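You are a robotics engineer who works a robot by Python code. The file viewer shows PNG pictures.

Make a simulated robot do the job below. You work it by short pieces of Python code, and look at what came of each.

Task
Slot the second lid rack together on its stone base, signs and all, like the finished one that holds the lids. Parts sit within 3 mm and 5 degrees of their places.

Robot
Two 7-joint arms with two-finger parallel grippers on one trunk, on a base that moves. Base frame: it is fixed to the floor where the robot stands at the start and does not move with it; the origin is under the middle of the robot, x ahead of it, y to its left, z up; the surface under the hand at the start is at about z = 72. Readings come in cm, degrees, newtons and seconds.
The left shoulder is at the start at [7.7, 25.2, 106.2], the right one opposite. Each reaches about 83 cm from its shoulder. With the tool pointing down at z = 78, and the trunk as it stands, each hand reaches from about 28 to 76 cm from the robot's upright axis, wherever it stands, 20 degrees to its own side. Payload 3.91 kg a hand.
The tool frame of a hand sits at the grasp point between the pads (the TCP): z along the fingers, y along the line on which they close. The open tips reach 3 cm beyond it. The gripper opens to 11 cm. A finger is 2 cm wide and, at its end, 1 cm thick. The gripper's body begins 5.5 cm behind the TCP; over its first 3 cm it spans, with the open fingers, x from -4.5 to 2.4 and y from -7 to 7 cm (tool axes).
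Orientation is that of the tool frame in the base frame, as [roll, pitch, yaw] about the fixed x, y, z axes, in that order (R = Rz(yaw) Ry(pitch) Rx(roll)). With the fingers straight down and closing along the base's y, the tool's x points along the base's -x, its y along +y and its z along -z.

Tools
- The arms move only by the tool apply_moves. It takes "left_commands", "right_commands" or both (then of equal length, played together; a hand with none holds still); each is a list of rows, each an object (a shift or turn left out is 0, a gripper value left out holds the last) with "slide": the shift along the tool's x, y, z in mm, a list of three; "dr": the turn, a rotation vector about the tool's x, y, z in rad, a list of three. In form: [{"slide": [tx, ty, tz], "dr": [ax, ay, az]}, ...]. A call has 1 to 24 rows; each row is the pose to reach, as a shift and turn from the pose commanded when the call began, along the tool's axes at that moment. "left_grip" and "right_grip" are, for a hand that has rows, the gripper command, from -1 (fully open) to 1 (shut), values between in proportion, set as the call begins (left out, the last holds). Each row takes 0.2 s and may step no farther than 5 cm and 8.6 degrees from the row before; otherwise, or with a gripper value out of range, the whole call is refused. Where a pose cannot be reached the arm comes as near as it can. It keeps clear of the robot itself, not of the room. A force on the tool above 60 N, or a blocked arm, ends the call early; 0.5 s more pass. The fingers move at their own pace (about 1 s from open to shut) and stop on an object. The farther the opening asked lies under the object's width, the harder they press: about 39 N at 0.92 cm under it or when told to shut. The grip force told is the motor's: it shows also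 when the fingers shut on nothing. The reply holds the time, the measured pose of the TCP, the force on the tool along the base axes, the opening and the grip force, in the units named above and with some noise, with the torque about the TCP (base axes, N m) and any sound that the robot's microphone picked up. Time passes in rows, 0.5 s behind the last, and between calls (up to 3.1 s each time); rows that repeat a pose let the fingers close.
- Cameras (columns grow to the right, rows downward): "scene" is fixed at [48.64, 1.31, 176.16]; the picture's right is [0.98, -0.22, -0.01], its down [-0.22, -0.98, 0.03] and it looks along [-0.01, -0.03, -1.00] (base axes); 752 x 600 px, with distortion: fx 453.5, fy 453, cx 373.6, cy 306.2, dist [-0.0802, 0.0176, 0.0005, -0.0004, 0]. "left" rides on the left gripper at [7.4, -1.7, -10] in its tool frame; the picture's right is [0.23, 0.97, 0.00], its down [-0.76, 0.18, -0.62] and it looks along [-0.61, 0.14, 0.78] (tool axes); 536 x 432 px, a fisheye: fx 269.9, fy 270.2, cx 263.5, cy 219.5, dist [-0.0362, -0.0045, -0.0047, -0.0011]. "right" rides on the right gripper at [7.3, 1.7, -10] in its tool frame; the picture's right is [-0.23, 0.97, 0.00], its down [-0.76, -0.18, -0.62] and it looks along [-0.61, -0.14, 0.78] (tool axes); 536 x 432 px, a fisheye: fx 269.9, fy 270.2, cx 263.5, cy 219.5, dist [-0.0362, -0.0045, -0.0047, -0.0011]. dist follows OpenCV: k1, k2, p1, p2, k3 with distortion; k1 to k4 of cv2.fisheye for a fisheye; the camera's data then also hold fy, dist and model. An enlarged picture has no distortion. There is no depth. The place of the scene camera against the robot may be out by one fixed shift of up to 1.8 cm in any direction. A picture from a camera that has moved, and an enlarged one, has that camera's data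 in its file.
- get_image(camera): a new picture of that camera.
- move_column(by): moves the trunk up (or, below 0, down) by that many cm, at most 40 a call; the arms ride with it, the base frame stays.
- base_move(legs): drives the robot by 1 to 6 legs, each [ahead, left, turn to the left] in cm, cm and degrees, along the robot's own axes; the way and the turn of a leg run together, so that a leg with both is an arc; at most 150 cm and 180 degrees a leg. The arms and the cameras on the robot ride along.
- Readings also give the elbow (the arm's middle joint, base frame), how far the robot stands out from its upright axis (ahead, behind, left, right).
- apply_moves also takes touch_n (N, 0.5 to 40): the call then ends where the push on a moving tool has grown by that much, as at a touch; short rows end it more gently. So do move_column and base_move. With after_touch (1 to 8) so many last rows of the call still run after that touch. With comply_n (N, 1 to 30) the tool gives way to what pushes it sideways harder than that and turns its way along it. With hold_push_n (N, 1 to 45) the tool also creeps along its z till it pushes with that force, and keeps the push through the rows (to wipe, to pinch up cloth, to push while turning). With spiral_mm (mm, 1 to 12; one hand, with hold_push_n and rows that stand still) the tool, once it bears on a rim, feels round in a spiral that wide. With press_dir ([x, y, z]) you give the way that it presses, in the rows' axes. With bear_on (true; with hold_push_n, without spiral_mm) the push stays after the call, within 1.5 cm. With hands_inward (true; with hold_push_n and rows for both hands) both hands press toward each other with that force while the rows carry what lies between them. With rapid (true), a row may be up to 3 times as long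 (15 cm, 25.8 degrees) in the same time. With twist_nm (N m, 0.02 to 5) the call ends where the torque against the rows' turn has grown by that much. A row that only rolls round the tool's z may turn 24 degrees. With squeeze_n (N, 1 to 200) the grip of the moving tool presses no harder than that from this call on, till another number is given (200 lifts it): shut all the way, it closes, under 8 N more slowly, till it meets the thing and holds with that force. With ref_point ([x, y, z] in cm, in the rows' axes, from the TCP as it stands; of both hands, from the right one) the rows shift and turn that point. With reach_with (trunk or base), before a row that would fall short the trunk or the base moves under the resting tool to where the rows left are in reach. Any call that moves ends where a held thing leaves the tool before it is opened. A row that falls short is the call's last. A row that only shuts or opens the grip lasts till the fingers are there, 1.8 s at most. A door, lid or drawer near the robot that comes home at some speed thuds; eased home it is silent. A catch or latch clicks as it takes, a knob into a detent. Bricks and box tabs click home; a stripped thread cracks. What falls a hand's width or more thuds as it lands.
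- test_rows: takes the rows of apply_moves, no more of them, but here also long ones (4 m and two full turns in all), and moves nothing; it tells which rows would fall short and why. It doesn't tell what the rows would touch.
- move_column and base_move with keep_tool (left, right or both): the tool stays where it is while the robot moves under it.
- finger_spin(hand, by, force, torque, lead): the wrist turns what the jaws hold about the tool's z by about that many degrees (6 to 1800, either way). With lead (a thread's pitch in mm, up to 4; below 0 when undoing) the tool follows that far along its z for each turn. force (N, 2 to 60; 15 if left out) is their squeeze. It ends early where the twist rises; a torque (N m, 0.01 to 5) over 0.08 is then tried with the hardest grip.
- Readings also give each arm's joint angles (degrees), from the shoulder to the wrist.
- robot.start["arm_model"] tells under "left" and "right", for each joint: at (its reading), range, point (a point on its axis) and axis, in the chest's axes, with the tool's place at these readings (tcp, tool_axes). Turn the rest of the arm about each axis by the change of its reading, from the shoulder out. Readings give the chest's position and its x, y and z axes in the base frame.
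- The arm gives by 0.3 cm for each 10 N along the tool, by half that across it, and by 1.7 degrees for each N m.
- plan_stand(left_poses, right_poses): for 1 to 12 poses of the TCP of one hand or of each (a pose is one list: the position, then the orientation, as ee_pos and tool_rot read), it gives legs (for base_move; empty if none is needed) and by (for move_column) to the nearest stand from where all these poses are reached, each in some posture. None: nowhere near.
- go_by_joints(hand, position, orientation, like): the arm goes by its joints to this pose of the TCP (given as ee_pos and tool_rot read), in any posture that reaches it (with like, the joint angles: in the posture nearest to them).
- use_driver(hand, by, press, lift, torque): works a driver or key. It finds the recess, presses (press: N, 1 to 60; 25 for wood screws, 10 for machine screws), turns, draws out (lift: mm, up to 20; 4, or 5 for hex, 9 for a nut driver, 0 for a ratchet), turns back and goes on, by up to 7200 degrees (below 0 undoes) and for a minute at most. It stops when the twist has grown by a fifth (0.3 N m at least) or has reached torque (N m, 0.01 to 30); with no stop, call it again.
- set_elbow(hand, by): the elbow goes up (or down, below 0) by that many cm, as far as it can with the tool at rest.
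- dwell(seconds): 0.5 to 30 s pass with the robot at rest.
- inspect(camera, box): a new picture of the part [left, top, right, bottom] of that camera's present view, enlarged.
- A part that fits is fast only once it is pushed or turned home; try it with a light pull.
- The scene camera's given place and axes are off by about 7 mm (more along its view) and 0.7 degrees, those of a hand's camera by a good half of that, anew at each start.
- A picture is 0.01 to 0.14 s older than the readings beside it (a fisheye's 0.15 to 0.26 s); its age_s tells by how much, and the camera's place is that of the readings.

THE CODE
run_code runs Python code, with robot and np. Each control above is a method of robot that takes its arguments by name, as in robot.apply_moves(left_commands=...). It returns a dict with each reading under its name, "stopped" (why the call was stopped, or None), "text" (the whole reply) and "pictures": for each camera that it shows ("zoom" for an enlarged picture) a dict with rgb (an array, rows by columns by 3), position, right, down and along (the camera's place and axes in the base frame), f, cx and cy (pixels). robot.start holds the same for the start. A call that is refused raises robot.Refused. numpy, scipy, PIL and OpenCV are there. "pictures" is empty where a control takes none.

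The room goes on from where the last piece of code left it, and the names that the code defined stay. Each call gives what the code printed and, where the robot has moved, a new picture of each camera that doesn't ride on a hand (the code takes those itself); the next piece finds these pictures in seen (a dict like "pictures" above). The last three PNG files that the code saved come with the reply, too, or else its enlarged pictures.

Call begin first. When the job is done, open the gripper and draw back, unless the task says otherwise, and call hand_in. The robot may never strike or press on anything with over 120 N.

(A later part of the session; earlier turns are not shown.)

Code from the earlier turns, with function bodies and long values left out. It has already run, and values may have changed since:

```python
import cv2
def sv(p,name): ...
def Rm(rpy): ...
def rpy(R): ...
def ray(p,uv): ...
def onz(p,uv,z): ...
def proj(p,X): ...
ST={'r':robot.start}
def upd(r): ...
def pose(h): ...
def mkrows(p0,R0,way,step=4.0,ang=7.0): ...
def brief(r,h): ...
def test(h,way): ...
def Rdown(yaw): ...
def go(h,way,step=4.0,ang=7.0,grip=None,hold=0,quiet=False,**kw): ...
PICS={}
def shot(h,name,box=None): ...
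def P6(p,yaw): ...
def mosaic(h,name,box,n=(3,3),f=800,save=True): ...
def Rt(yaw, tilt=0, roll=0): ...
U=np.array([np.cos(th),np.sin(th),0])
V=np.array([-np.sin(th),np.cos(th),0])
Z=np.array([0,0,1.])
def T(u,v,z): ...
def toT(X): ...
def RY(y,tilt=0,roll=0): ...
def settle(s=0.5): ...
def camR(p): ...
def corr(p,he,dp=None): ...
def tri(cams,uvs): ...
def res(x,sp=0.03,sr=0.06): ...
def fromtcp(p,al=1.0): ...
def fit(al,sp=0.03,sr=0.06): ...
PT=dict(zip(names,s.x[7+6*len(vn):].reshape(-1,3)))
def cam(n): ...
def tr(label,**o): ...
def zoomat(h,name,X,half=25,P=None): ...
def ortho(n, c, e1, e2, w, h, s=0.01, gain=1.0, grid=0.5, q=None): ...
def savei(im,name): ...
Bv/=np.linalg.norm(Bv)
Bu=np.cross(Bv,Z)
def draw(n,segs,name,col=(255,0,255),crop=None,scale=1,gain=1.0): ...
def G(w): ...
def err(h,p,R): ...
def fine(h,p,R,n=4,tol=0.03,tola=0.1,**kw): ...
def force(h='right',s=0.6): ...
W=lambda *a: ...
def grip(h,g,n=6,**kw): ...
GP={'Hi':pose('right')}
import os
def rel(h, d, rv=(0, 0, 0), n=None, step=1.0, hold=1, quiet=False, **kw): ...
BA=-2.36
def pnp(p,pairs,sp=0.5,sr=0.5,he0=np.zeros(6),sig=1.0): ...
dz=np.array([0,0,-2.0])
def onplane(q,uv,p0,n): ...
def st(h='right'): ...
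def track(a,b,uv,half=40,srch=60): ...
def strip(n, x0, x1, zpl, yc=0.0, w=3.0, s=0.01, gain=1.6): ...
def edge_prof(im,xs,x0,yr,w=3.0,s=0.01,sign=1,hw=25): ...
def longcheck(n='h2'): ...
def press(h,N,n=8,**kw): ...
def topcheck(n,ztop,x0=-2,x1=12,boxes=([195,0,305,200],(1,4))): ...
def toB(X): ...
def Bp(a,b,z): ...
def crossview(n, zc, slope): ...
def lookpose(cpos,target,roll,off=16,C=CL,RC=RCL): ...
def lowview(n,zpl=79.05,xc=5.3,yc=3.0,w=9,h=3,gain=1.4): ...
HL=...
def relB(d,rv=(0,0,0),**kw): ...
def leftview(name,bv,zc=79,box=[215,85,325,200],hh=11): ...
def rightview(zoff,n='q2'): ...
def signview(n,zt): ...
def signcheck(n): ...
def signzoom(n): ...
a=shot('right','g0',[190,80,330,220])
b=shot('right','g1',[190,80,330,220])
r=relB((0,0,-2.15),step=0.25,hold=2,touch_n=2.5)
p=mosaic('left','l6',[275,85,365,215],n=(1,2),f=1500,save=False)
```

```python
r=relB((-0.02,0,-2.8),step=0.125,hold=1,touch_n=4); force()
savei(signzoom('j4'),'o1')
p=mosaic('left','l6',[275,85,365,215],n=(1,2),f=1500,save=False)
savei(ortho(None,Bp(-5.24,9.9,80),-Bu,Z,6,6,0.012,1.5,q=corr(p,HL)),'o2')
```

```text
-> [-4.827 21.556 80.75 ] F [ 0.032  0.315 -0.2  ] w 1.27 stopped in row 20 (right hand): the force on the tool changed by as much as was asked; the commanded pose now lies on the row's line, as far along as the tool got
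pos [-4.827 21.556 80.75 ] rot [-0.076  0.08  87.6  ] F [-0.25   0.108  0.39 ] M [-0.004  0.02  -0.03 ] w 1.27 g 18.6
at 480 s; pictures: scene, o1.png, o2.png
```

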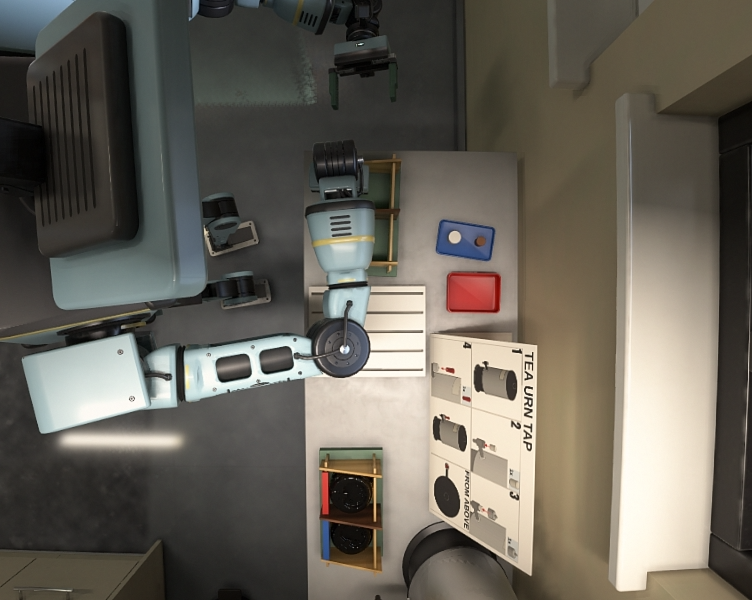

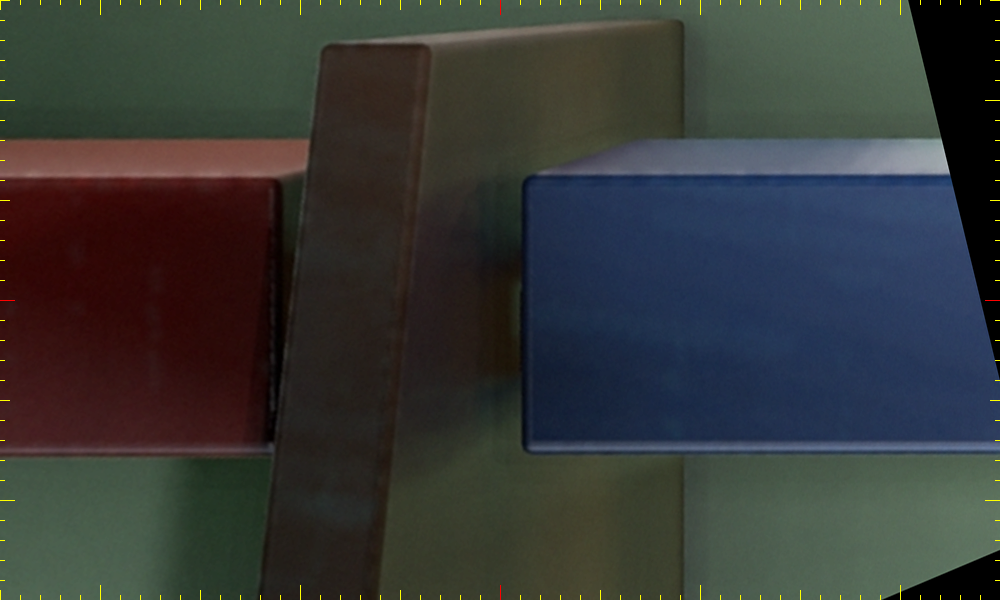

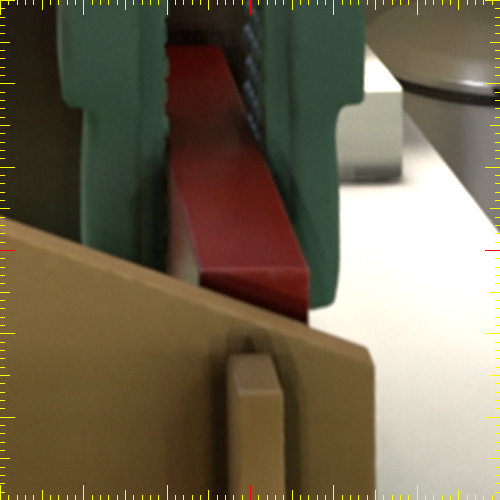

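```python
r=press('right',7,n=5)
rel('right',(0,0,0.25),n=2,hold=1)
r=grip('right',G(3.0),6); force()
rel('right',(0,0,10),step=1.0,hold=1,touch_n=5)
r=go('right',[(T(-5,18,95),RY(60)),(T(-9,14.7,96),RY(BA,8))],hold=2,grip=-1,squeeze_n=200); settle()
p=mosaic('right','v1',[130,60,400,250],n=(3,2))
p=mosaic('left','v2',[170,90,360,270],n=(2,2),f=1100)
```

```text
-> [-4.829 21.566 80.74 ] F [-0.234 -1.693  6.4  ] w 1.27 None
  -> [-4.829 21.566 80.75 ] F [-1.246 -0.383  2.7  ] w 1.27 None
right t 483.5 pos [48.7, 23.42, 80.61] rot [-180.0, -0.1, -105.1] F [0.0, 0.7, 0.1] M [-0.01, 0.02, -0.01] w 2.98 g 0.2 stop: None
pos [-4.802 21.582 80.61 ] rot [-0.076  0.08  87.6  ] F [0.203 0.056 0.13 ] M [ 0.034 -0.013  0.02 ] w 2.98 g 0.1
  -> [-4.844 21.542 90.66 ] F [ 0.   0.  -0.1] w 2.98 None
right t 491.8 pos [43.02, 17.58, 95.93] rot [179.7, 8.1, 164.8] F [0.2, 0.0, -0.6] M [0.01, -0.04, 0.03] w 10.95 g 0.1 stop: None
at 492 s; pictures: scene, v1.png, v2.png
```

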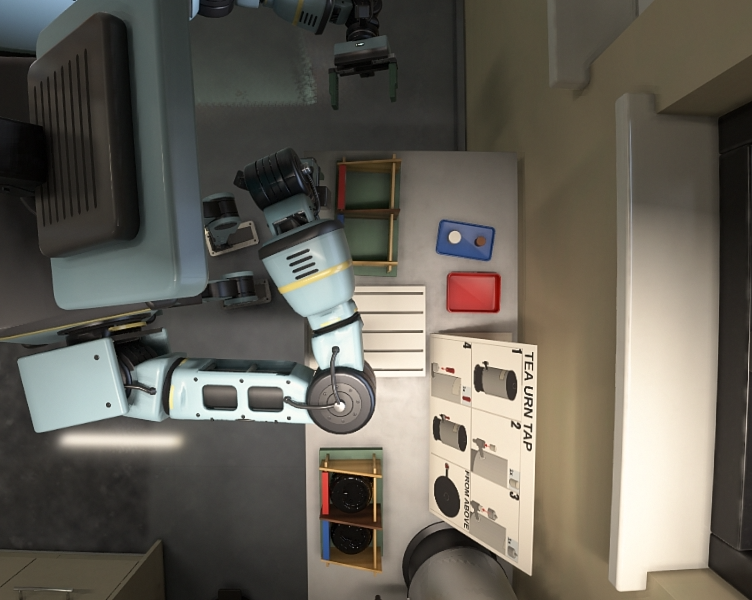

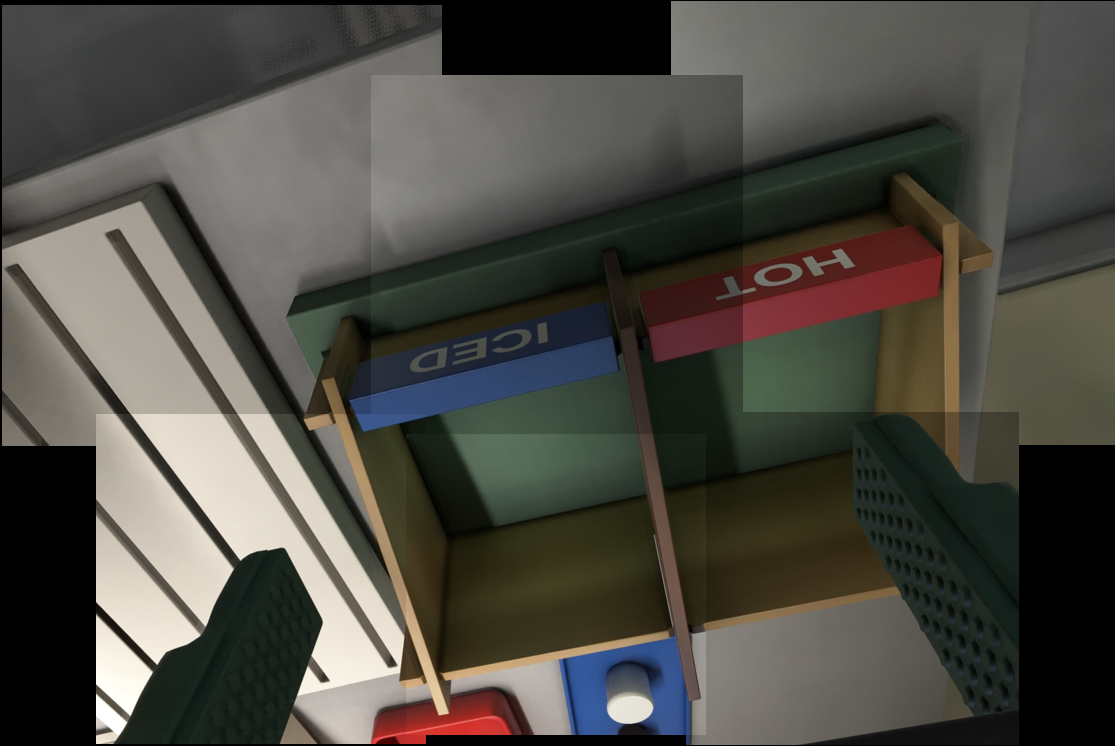

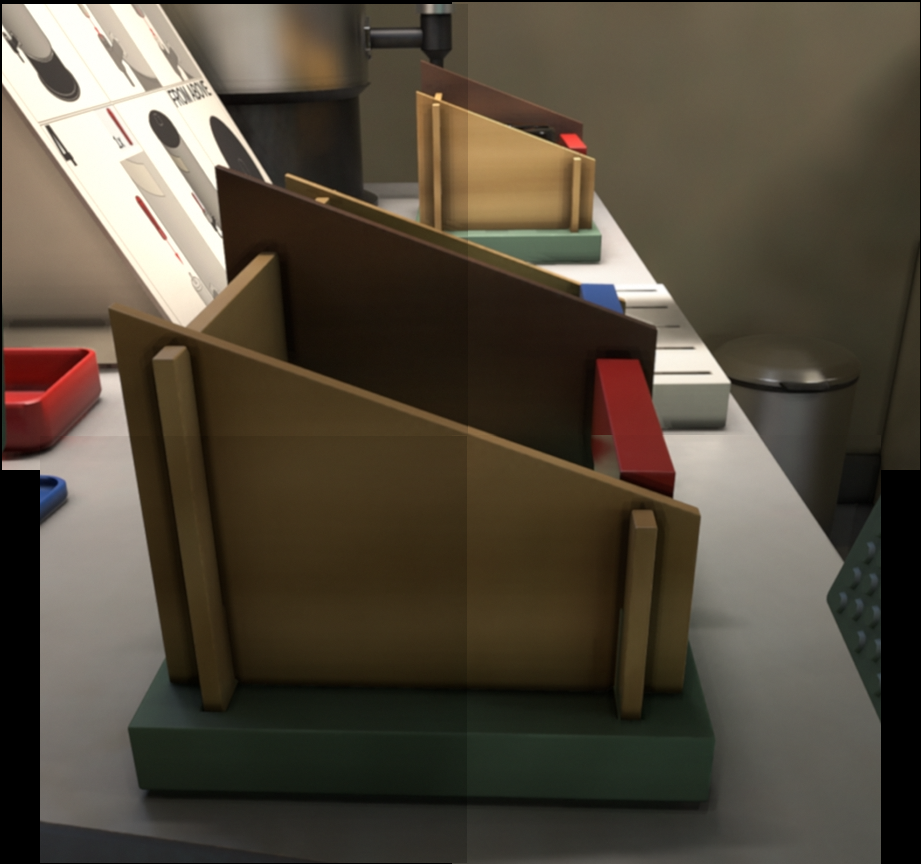

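```python
# end-on views, same scale
hl=pnp(PICS['v2'],[(PT['Bfl'],(129,728)),(PT['Bnl'],(713,738)),(PT['Bfl']+dz,(139,789)),(PT['Bnl']+dz,(708,800)),(PT['Snl'],(728,377)),(PT['Snl']+dz,(725,426))],he0=HL)
ql=corr(PICS['v2'],hl)
print('new  : cross tall/low, bottom',toB(onplane(ql,[(109,310),(700,517),(170,682),(683,692)],Bp(0,10.72,0),Bv)).tolist().__repr__()[:0]); print(toB(onplane(ql,[(109,310),(700,517),(170,682),(683,692)],Bp(0,10.72,0),Bv)))
print('new  : long ends top/bottom'); print(toB(onplane(ql,[(167,360),(214,711),(644,528),(631,718)],Bp(0,11.93,0),Bv)))
print('new  : dark',toB(onplane(ql,[(216,168),(657,330)],Bp(0,0.27,0),Bv))); print('new sign',toB(onplane(ql,[(620,472),(674,473)],Bp(0,9.93,0),Bv)))
p=mosaic('left','v3',[265,85,315,135],n=(1,1),f=1600,save=False)
i1=ortho(None,Bp(0,10.72,79),-Bu,Z,16,15,0.025,1.5,q=ql)
i2=ortho(None,T(-3.35,-38.14,79),-U,Z,16,15,0.025,1.1,q=corr(p,hl))
savei(np.hstack([i1,i2]),'o1')
# signs from above
hv=pnp(cam('v1'),[(PT['Bnr'],(286,317)),(PT['Bnl'],(962,137)),(PT['Snl'],(142,200)),(PT['g4n'],(12,266))],sp=0.06,sr=0.15); qv=corr(cam('v1'),hv)
print('signs new'); print(toB(onz(qv,[(349,401),(363,432),(613,336),(619,370),(649,329),(655,362),(942,255),(940,293)],79.65)))
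print('cross low ends new',toB(onz(qv,[(322,380),(334,378),(943,225),(958,224)],78.85)),toB(onz(qv,[(618,329),(633,327)],80.5)))
qm=cam('m1')
print('signs model'); S_=toT(onz(qm,[(262,485),(277,519),(480,439),(486,470),(507,433),(514,464),(742,376),(745,409)],79.65)); D_=toT(onz(qm,[(480,431),(492,429)],80.5)); print(S_-[D_[:,0].mean()+6.66,D_[:,1].mean(),0])
```

```text
pnp [-0.113  0.152  0.899  0.103  0.146  0.458] rms 2.074135048477753
new  : cross tall/low, bottom 
[[ 6.7   10.72  83.616]
 [-6.606 10.72  78.839]
 [ 6.684 10.72  73.954]
 [-6.668 10.72  73.94 ]]
new  : long ends top/bottom
[[ 5.181 11.93  82.865]
 [ 5.233 11.93  73.892]
 [-5.157 11.93  79.092]
 [-5.231 11.93  73.929]]
new  : dark [[ 6.631  0.27  85.2  ]
 [-6.635  0.27  80.487]]
new sign [[-4.751  9.93  79.632]
 [-6.029  9.93  79.62 ]]
pnp [-0.003  0.033 -0.018 -0.026 -0.086  0.08 ] rms 1.0687319303188862
signs new
[[-5.976 -9.829 79.65 ]
 [-4.701 -9.85  79.65 ]
 [-5.965 -0.426 79.65 ]
 [-4.712 -0.442 79.65 ]
 [-5.9    0.779 79.65 ]
 [-4.687  0.808 79.65 ]
 [-5.952 10.125 79.65 ]
 [-4.699 10.199 79.65 ]]
cross low ends new [[ -6.58  -10.696  78.85 ]
 [ -6.543 -10.259  78.85 ]
 [ -6.519  10.385  78.85 ]
 [ -6.431  10.851  78.85 ]] [[-6.576 -0.234 80.5  ]
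 [-6.52   0.245 80.5  ]]
signs model
[[-6.356 -9.787 79.65 ]
 [-4.815 -9.845 79.65 ]
 [-6.096 -0.463 79.65 ]
 [-4.812 -0.586 79.65 ]
 [-6.076  0.649 79.65 ]
 [-4.789  0.594 79.65 ]
 [-6.092  9.922 79.65 ]
 [-4.819  9.933 79.65 ]]
at 492 s; pictures: o1.png
```

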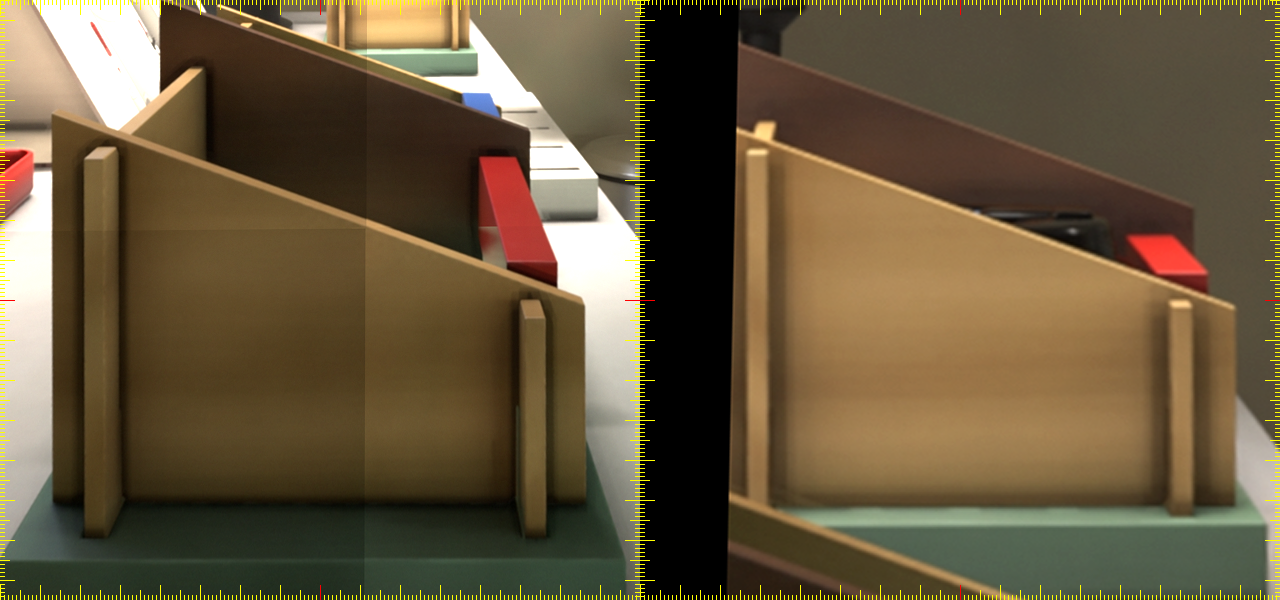

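```python
def topsign(bv,n):
    r=go('right',[(Bp(-1.0,bv-1.6,91),RY(BA))],step=2,hold=2); settle()
    mosaic('right',n,[150,20,370,150],n=(3,1),f=1300,save=False)
    return ortho(n,Bp(-5.3,bv,79.6),Bv,-Bu,14,3.6,0.01,1.6)
savei(np.vstack([topsign(5.23,'w1'),topsign(-5.23,'w2')]),'o1')
```

```text
right t 494.1 pos [52.47, 20.96, 91.03] rot [-179.9, 0.1, 165.0] F [0.5, -0.4, 0.9] M [0.01, -0.03, 0.0] w 10.95 g 0.0 stop: None
right t 496.3 pos [49.84, 10.93, 91.0] rot [180.0, -0.2, 165.1] F [0.2, -0.5, -0.3] M [0.01, 0.0, 0.04] w 10.95 g 0.0 stop: None
at 497 s; pictures: scene, o1.png
```

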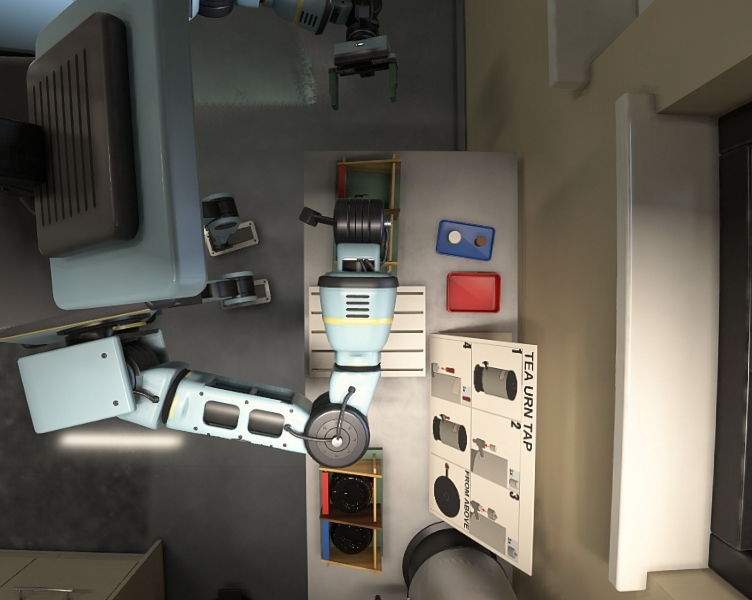

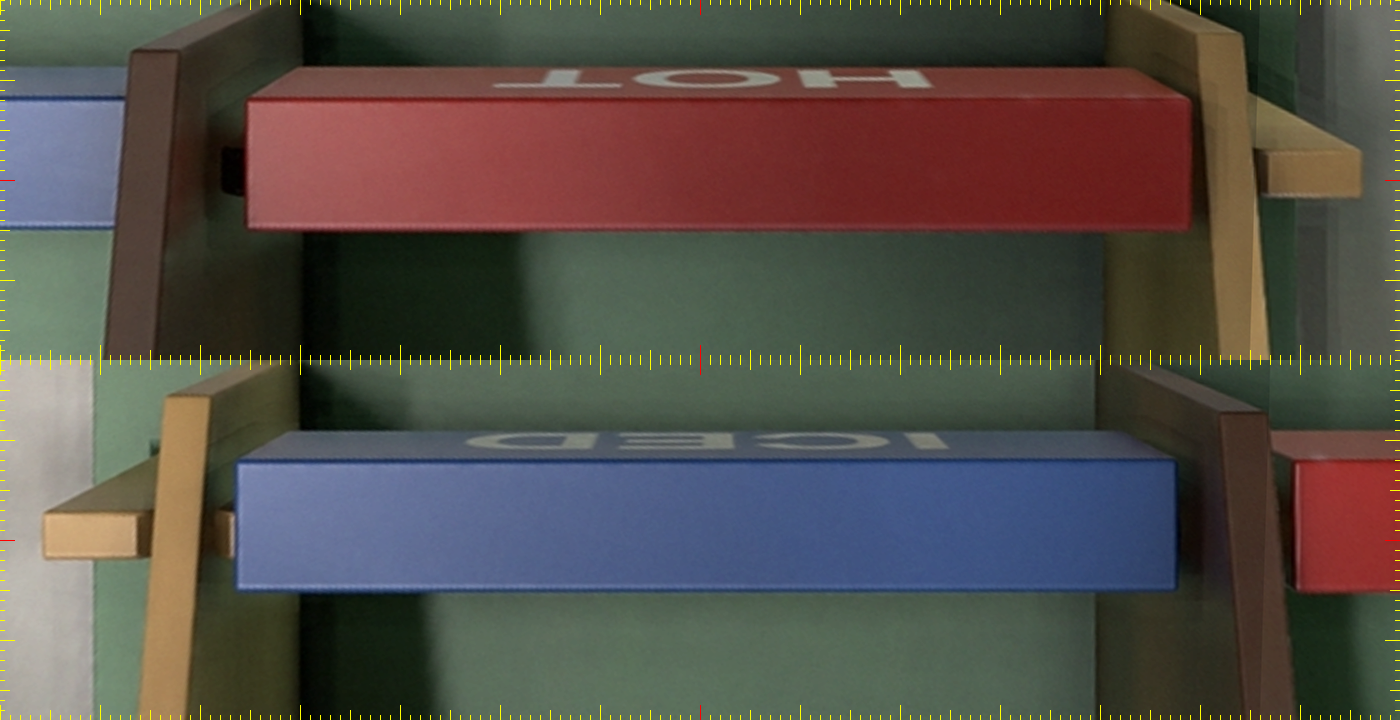

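```python
r=go('right',[(Bp(-4,0,92),RY(45)),(Bp(-5.38,5.2,90),RY(90+BA))],step=2.5,ang=6,hold=1,grip=G(3.0))
r=go('right',[(Bp(-5.38,5.2,81.0),RY(90+BA))],step=0.8,hold=2,touch_n=2.5); force()
def seatview(n):
    mosaic('right',n,[205,55,310,200],n=(1,2),f=1500,save=False)
    return strip(n,0,7,79.62,w=3,s=0.005,gain=1.5)
savei(seatview('j5'),'o1')
```

```text
right t 500.4 pos [48.78, 23.82, 89.9] rot [-179.8, -0.3, -105.2] F [-0.6, -0.2, -0.1] M [0.0, -0.04, -0.01] w 3.02 g 0.1 stop: None
right t 504.6 pos [48.75, 23.56, 81.03] rot [180.0, 0.0, -105.2] F [0.8, -0.8, -0.2] M [0.02, -0.03, -0.03] w 3.02 g 0.1 stop: None
pos [-4.796 21.737 81.04 ] rot [ 0.08   0.076 87.5  ] F [ 0.058  0.198 -0.23 ] M [0.037 0.019 0.   ] w 3.02 g 0.1
at 505 s; pictures: scene, o1.png
```

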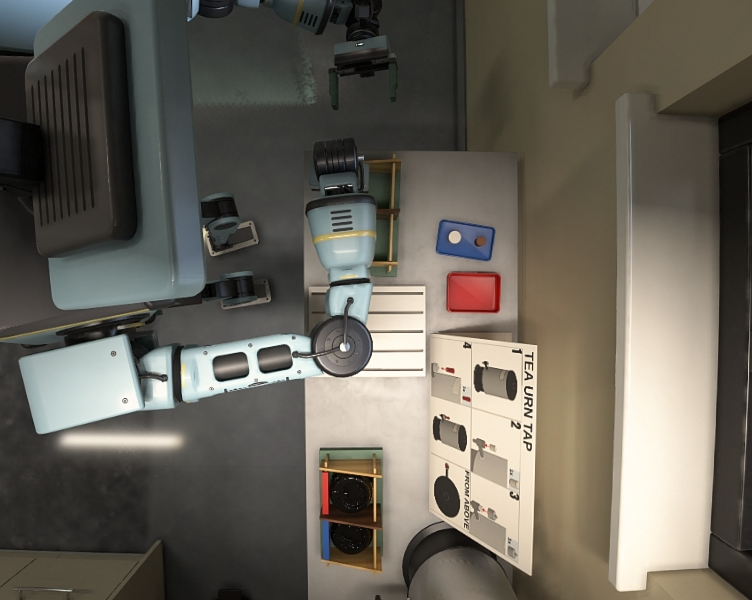

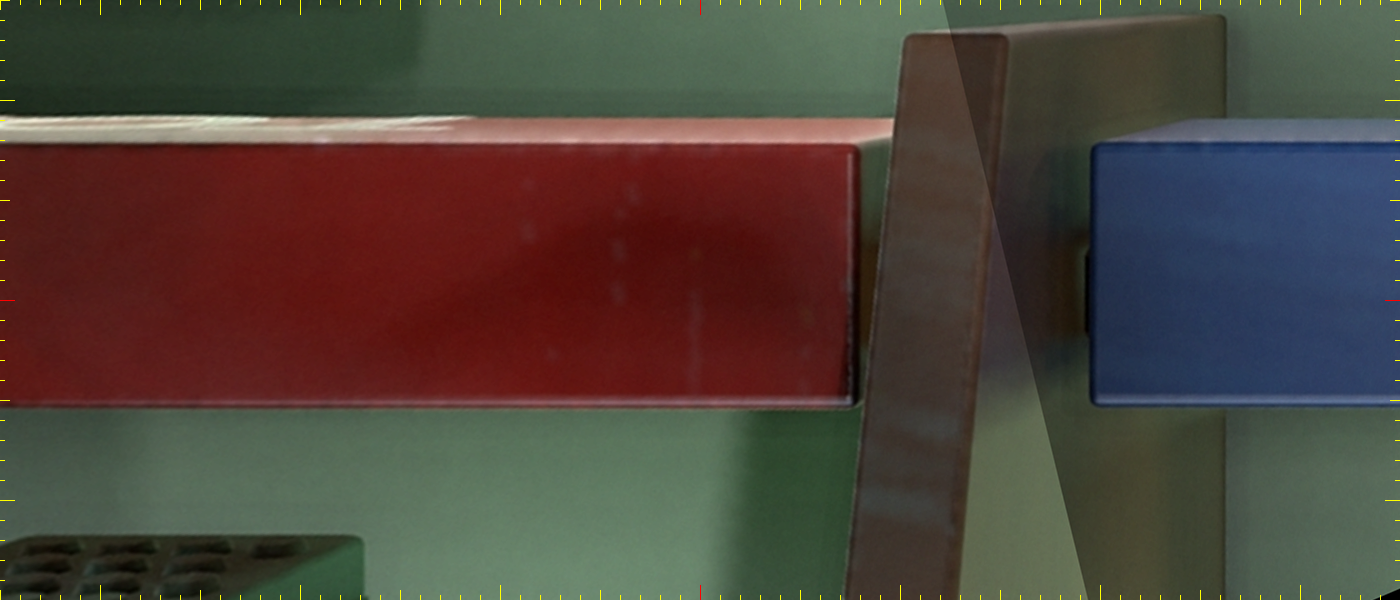

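```python
relB((-0.13,0,0),n=2,hold=2)
r=grip('right',G(1.9),3); r=grip('right',1,7,squeeze_n=15); force()
relB((0,-0.16,0.03),n=3,hold=2,touch_n=6); force()
a=seatview('j5')
r=grip('right',G(3.0),6); force()
b=seatview('j5'); savei(np.vstack([a,b]),'o1')
```

```text
-> [-4.852 21.756 81.08 ] F [ 0.01   0.412 -1.1  ] w 3.02 None
right t 507.1 pos [48.7, 23.61, 81.08] rot [179.9, 0.0, -105.2] F [0.7, 0.5, 0.3] M [-0.03, 0.0, 0.0] w 1.96 g 0.1 stop: None
right t 509.4 pos [48.69, 23.61, 81.09] rot [180.0, 0.1, -105.2] F [-0.7, -0.5, 0.3] M [0.01, 0.0, 0.01] w 1.3 g 12.2 stop: None
pos [-4.854 21.765 81.09 ] rot [ 0.076 -0.08  87.5  ] F [ 0.081 -0.084  0.05 ] M [-0.005 -0.022  0.03 ] w 1.3 g 11.9
  -> [-5.017 21.626 81.15 ] F [-0.585 -0.132  0.1  ] w 1.3 None
pos [-5.017 21.626 81.15 ] rot [ 0.076 -0.08  87.5  ] F [-0.265  0.268 -0.1  ] M [ 0.009 -0.039 -0.01 ] w 1.3 g 12.2
right t 513.7 pos [48.5, 23.51, 81.15] rot [180.0, 0.1, -105.2] F [-1.0, 0.3, 0.1] M [0.02, -0.03, 0.01] w 3.01 g 0.0 stop: None
pos [-5.017 21.626 81.15 ] rot [ 0.076 -0.08  87.5  ] F [-0.185 -0.134  0.09 ] M [ 0.009  0.053 -0.04 ] w 3.01 g 0.0
at 514 s; pictures: scene, o1.png
```

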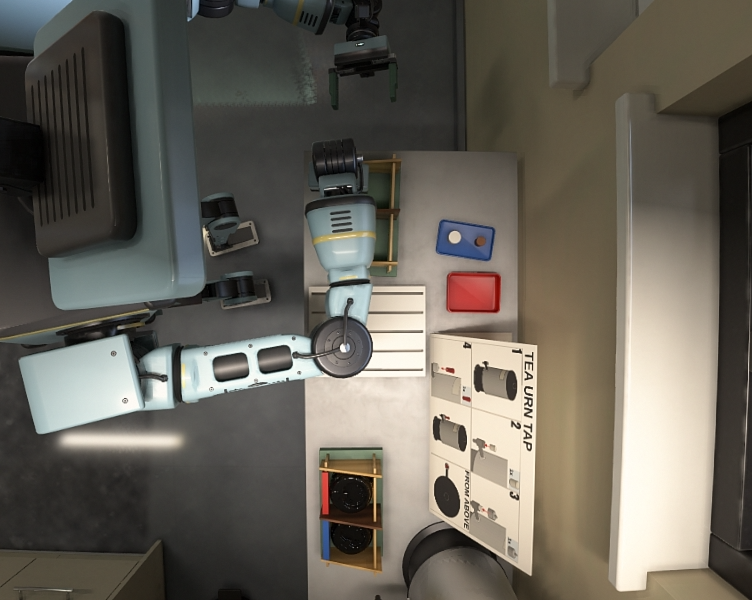

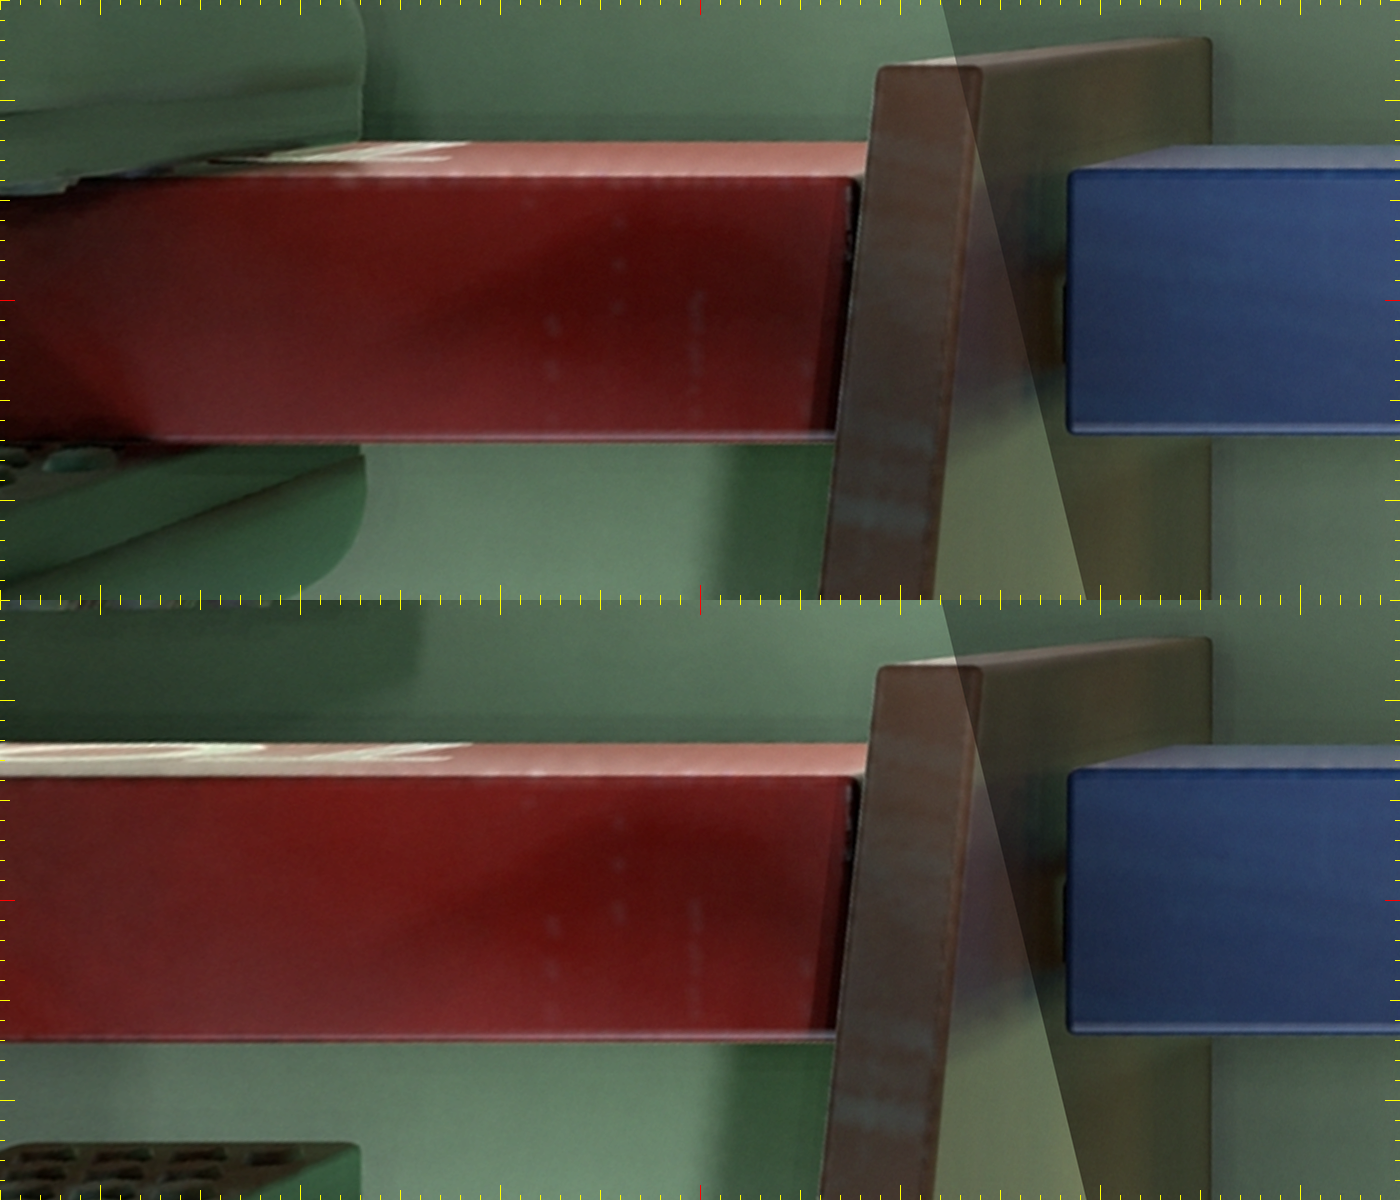

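```python
relB((0,0,6),step=1,hold=1,touch_n=4)
relB((0,-10.3,0),step=2,hold=1)
relB((0,0,-6),step=0.6,hold=2,touch_n=2.5); force()
savei(seatview('j5'),'o1')
```

```text
-> [-4.943 21.704 87.08 ] F [-0.541 -0.327  0.6  ] w 3.01 None
  -> [-5.371 11.234 87.08 ] F [ 0.749 -0.139  0.7  ] w 3.01 None
  -> [-5.32  11.461 81.06 ] F [ 0.425 -0.519  0.3  ] w 3.01 None
pos [-5.32  11.461 81.09 ] rot [-0.   0.  87.5] F [-0.539 -0.111 -0.21 ] M [0.013 0.034 0.02 ] w 3.01 g 0.1
at 522 s; pictures: scene, o1.png
```

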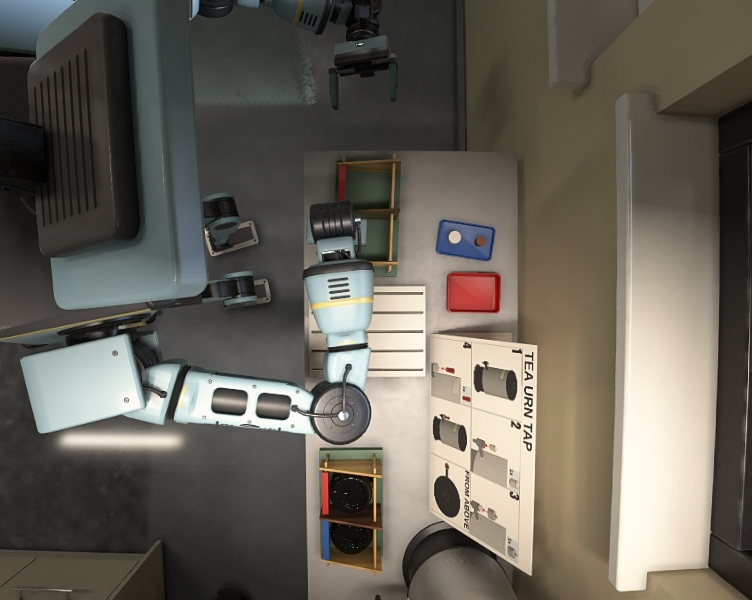

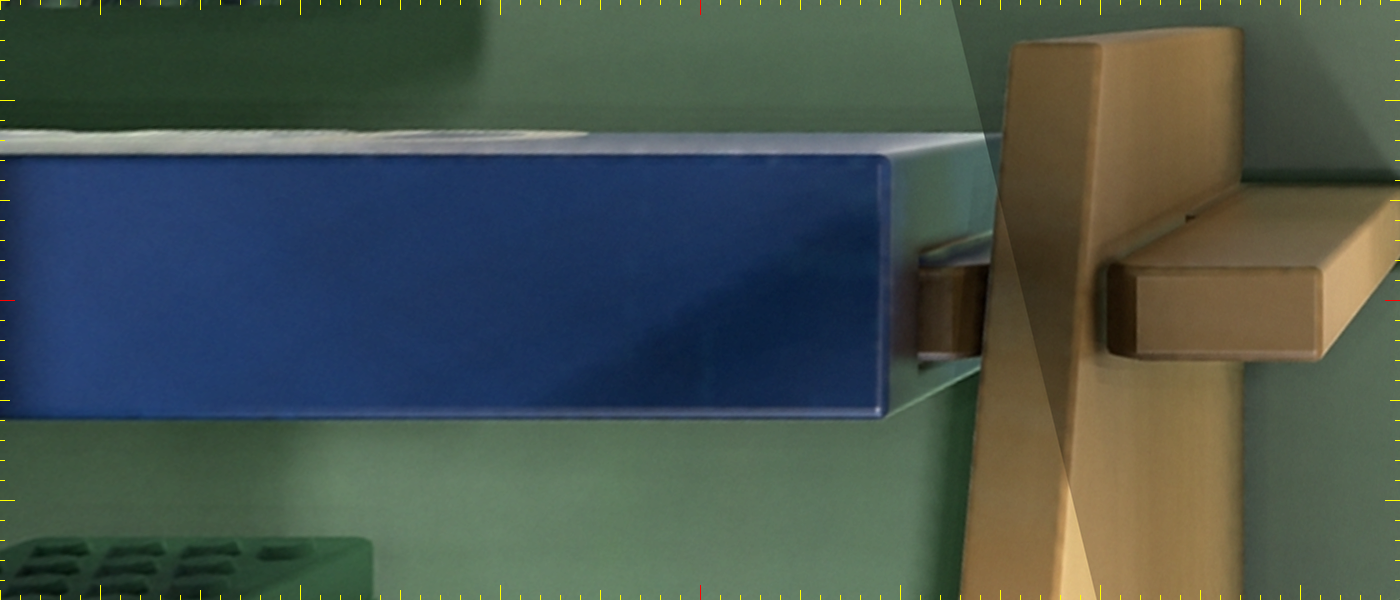

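```python
relB((-0.07,0,0),n=2,hold=2)
r=grip('right',G(1.9),3); r=grip('right',1,7,squeeze_n=15); force()
relB((0,-0.12,0.02),n=3,hold=2,touch_n=6); force()
r=grip('right',G(3.0),6); force()
rel('right',(0,0,10),step=1.0,hold=1,touch_n=5)
r=go('right',[(Bp(-2,-6,92),RY(BA))],step=2.5,ang=6,grip=-1,squeeze_n=200)
b=topsign(-5.23,'w2'); a=topsign(5.23,'w1')
savei(np.vstack([a,b]),'o1')
```

```text
-> [-5.547 11.287 81.05 ] F [-0.032 -0.315 -0.4  ] w 3.01 None
right t 524.4 pos [45.71, 13.54, 81.04] rot [180.0, 0.0, -105.2] F [-0.2, -0.1, 0.1] M [0.0, 0.03, 0.02] w 1.89 g 0.1 stop: None
right t 526.7 pos [45.72, 13.54, 81.06] rot [180.0, 0.0, -105.2] F [-0.2, -0.2, -0.1] M [-0.02, 0.02, -0.01] w 1.3 g 12.2 stop: None
pos [-5.537 11.289 81.06 ] rot [-0.   0.  87.5] F [ 0.177 -0.104 -0.22 ] M [-0.008 -0.012  0.01 ] w 1.3 g 12.4
  -> [-5.341 11.282 81.15 ] F [-0.783  0.746  0.   ] w 1.3 None
pos [-5.341 11.282 81.15 ] rot [-0.  -0.  87.6] F [-0.106 -0.075 -0.46 ] M [-0.012  0.008  0.   ] w 1.3 g 12.1
right t 531.0 pos [45.91, 13.49, 81.15] rot [180.0, -0.1, -105.2] F [0.7, -1.0, 0.7] M [0.01, 0.02, -0.01] w 2.97 g 0.0 stop: None
pos [-5.341 11.282 81.15 ] rot [ 0.08   0.076 87.5  ] F [-0.487  0.023  0.33 ] M [-0.016  0.027 -0.01 ] w 2.97 g 0.0
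  -> [-5.463 11.234 91.03 ] F [ 0.534 -1.007  0.2  ] w 2.97 None
right t 539.4 pos [49.02, 11.86, 92.17] rot [179.9, -0.1, 164.8] F [-0.5, 0.4, -0.6] M [0.03, -0.01, 0.01] w 11.03 g 0.0 stop: None
right t 540.0 pos [49.88, 10.96, 90.98] rot [179.8, -0.1, 165.1] F [-0.1, -0.6, 0.3] M [-0.01, -0.02, 0.01] w 11.03 g 0.1 stop: None
right t 542.2 pos [52.57, 21.01, 90.92] rot [179.8, -0.1, 165.1] F [0.4, 0.3, -1.0] M [0.0, -0.01, 0.02] w 11.03 g 0.0 stop: None
at 543 s; pictures: scene, o1.png
```

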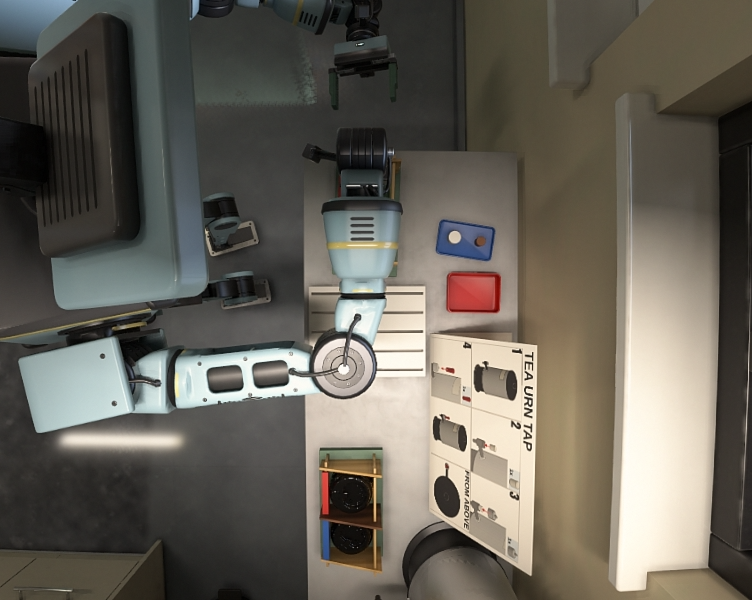

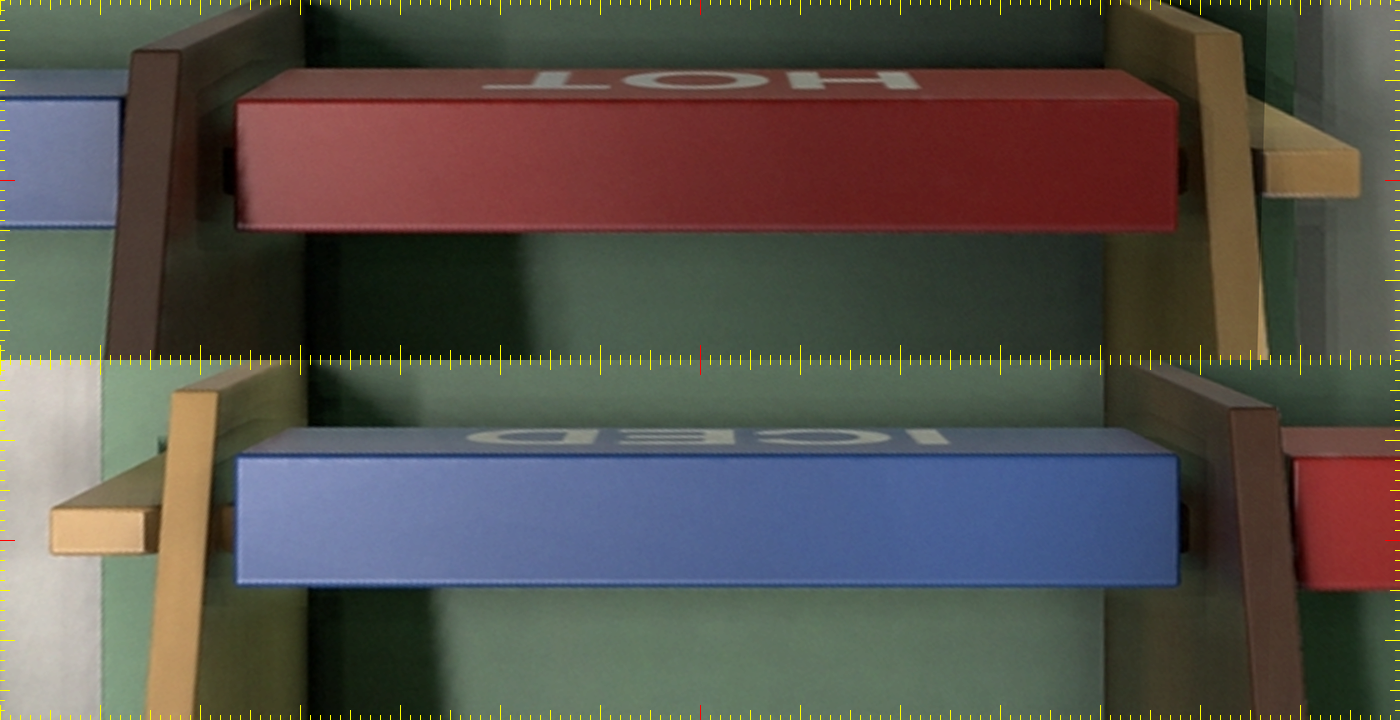

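```python
r=go('right',[(Bp(-1,3,100),RY(BA)),(T(-12,-8,103),RY(0))],step=3,hold=1)
p=mosaic('left','v2',[170,90,360,270],n=(2,2),f=1000)
tl,Rl=pose('left'); r=go('left',[(tl+6*V+6*Z,Rl)],step=2,hold=1)
r=go('right',[(T(-20,-14,104),RY(0))],step=3,hold=1); settle(2)
p=shot('scene','fin',[285,135,545,590])
a=cv2.imread('s_model.png')[:,:,::-1]; p=shot('scene','s_model2',[290,435,420,585]); os.remove('s_model2.png')
savei(np.hstack([a[:,180:620],p['rgb'][:,180:620]]),'o1'); print(ST['r']['left_gripper_width'],ST['r']['right_gripper_width'])
```

```text
right t 546.1 pos [35.21, -3.71, 103.11] rot [-179.8, 0.1, 167.4] F [0.0, -0.1, 0.2] M [0.01, 0.04, -0.02] w 11.03 g 0.1 stop: None
left t 547.6 pos [58.71, 47.11, 90.19] rot [-56.4, -74.1, 135.4] F [-0.7, -0.4, -0.1] M [-0.01, 0.0, -0.01] w 11.01 g 0.0 stop: None
right t 548.4 pos [32.45, -5.29, 103.5] rot [-179.8, 0.1, 167.3] F [-0.1, 0.8, 0.3] M [-0.02, 0.02, -0.04] w 11.03 g 0.0 stop: None
11.01 11.03
at 550 s; pictures: scene, v2.png, fin.png, o1.png
```

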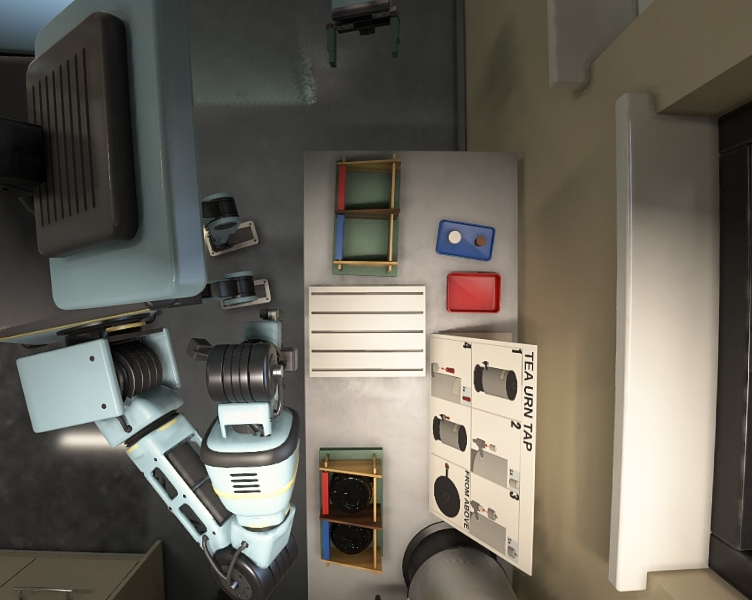

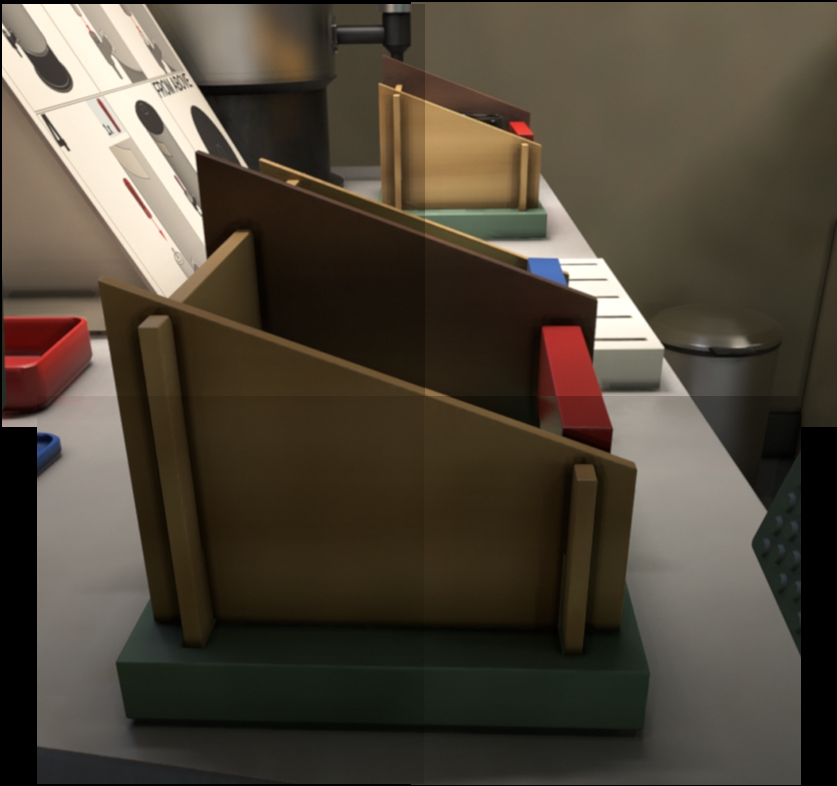

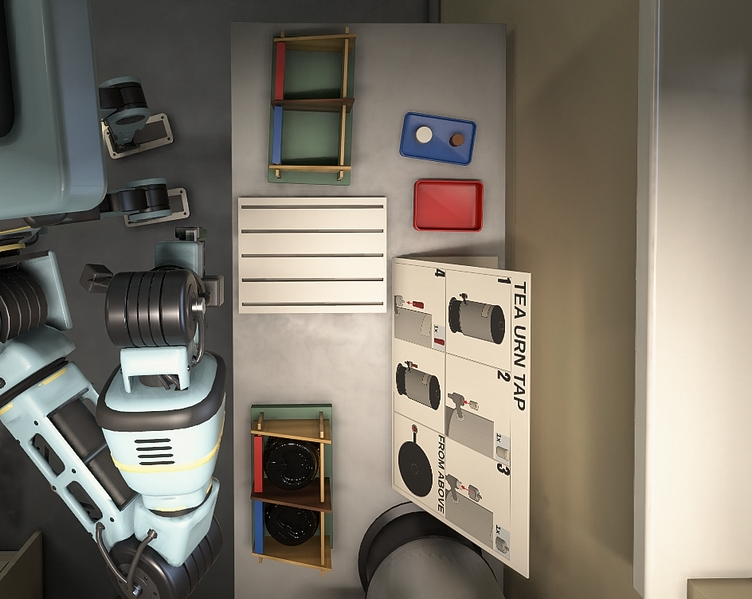

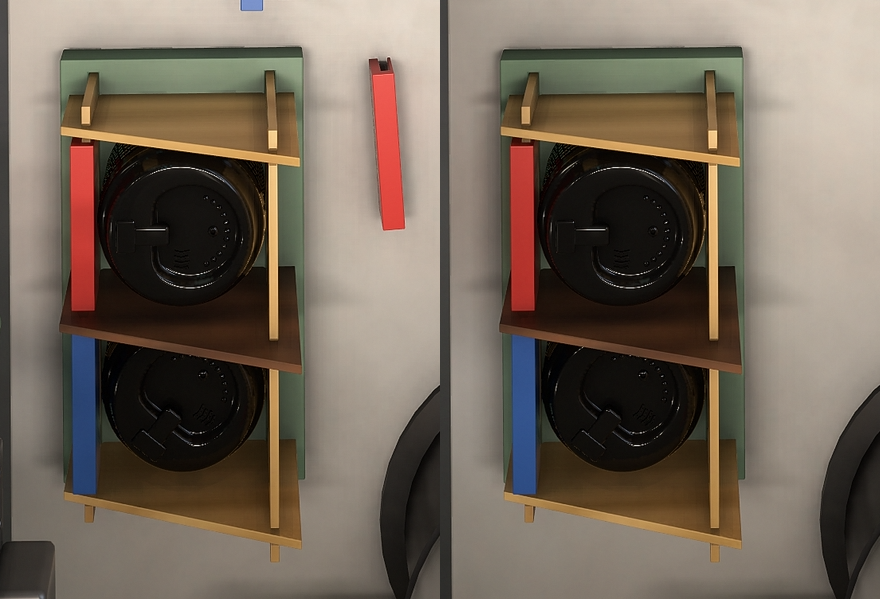

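Request:
hand_in()

```text
Handed in.
```

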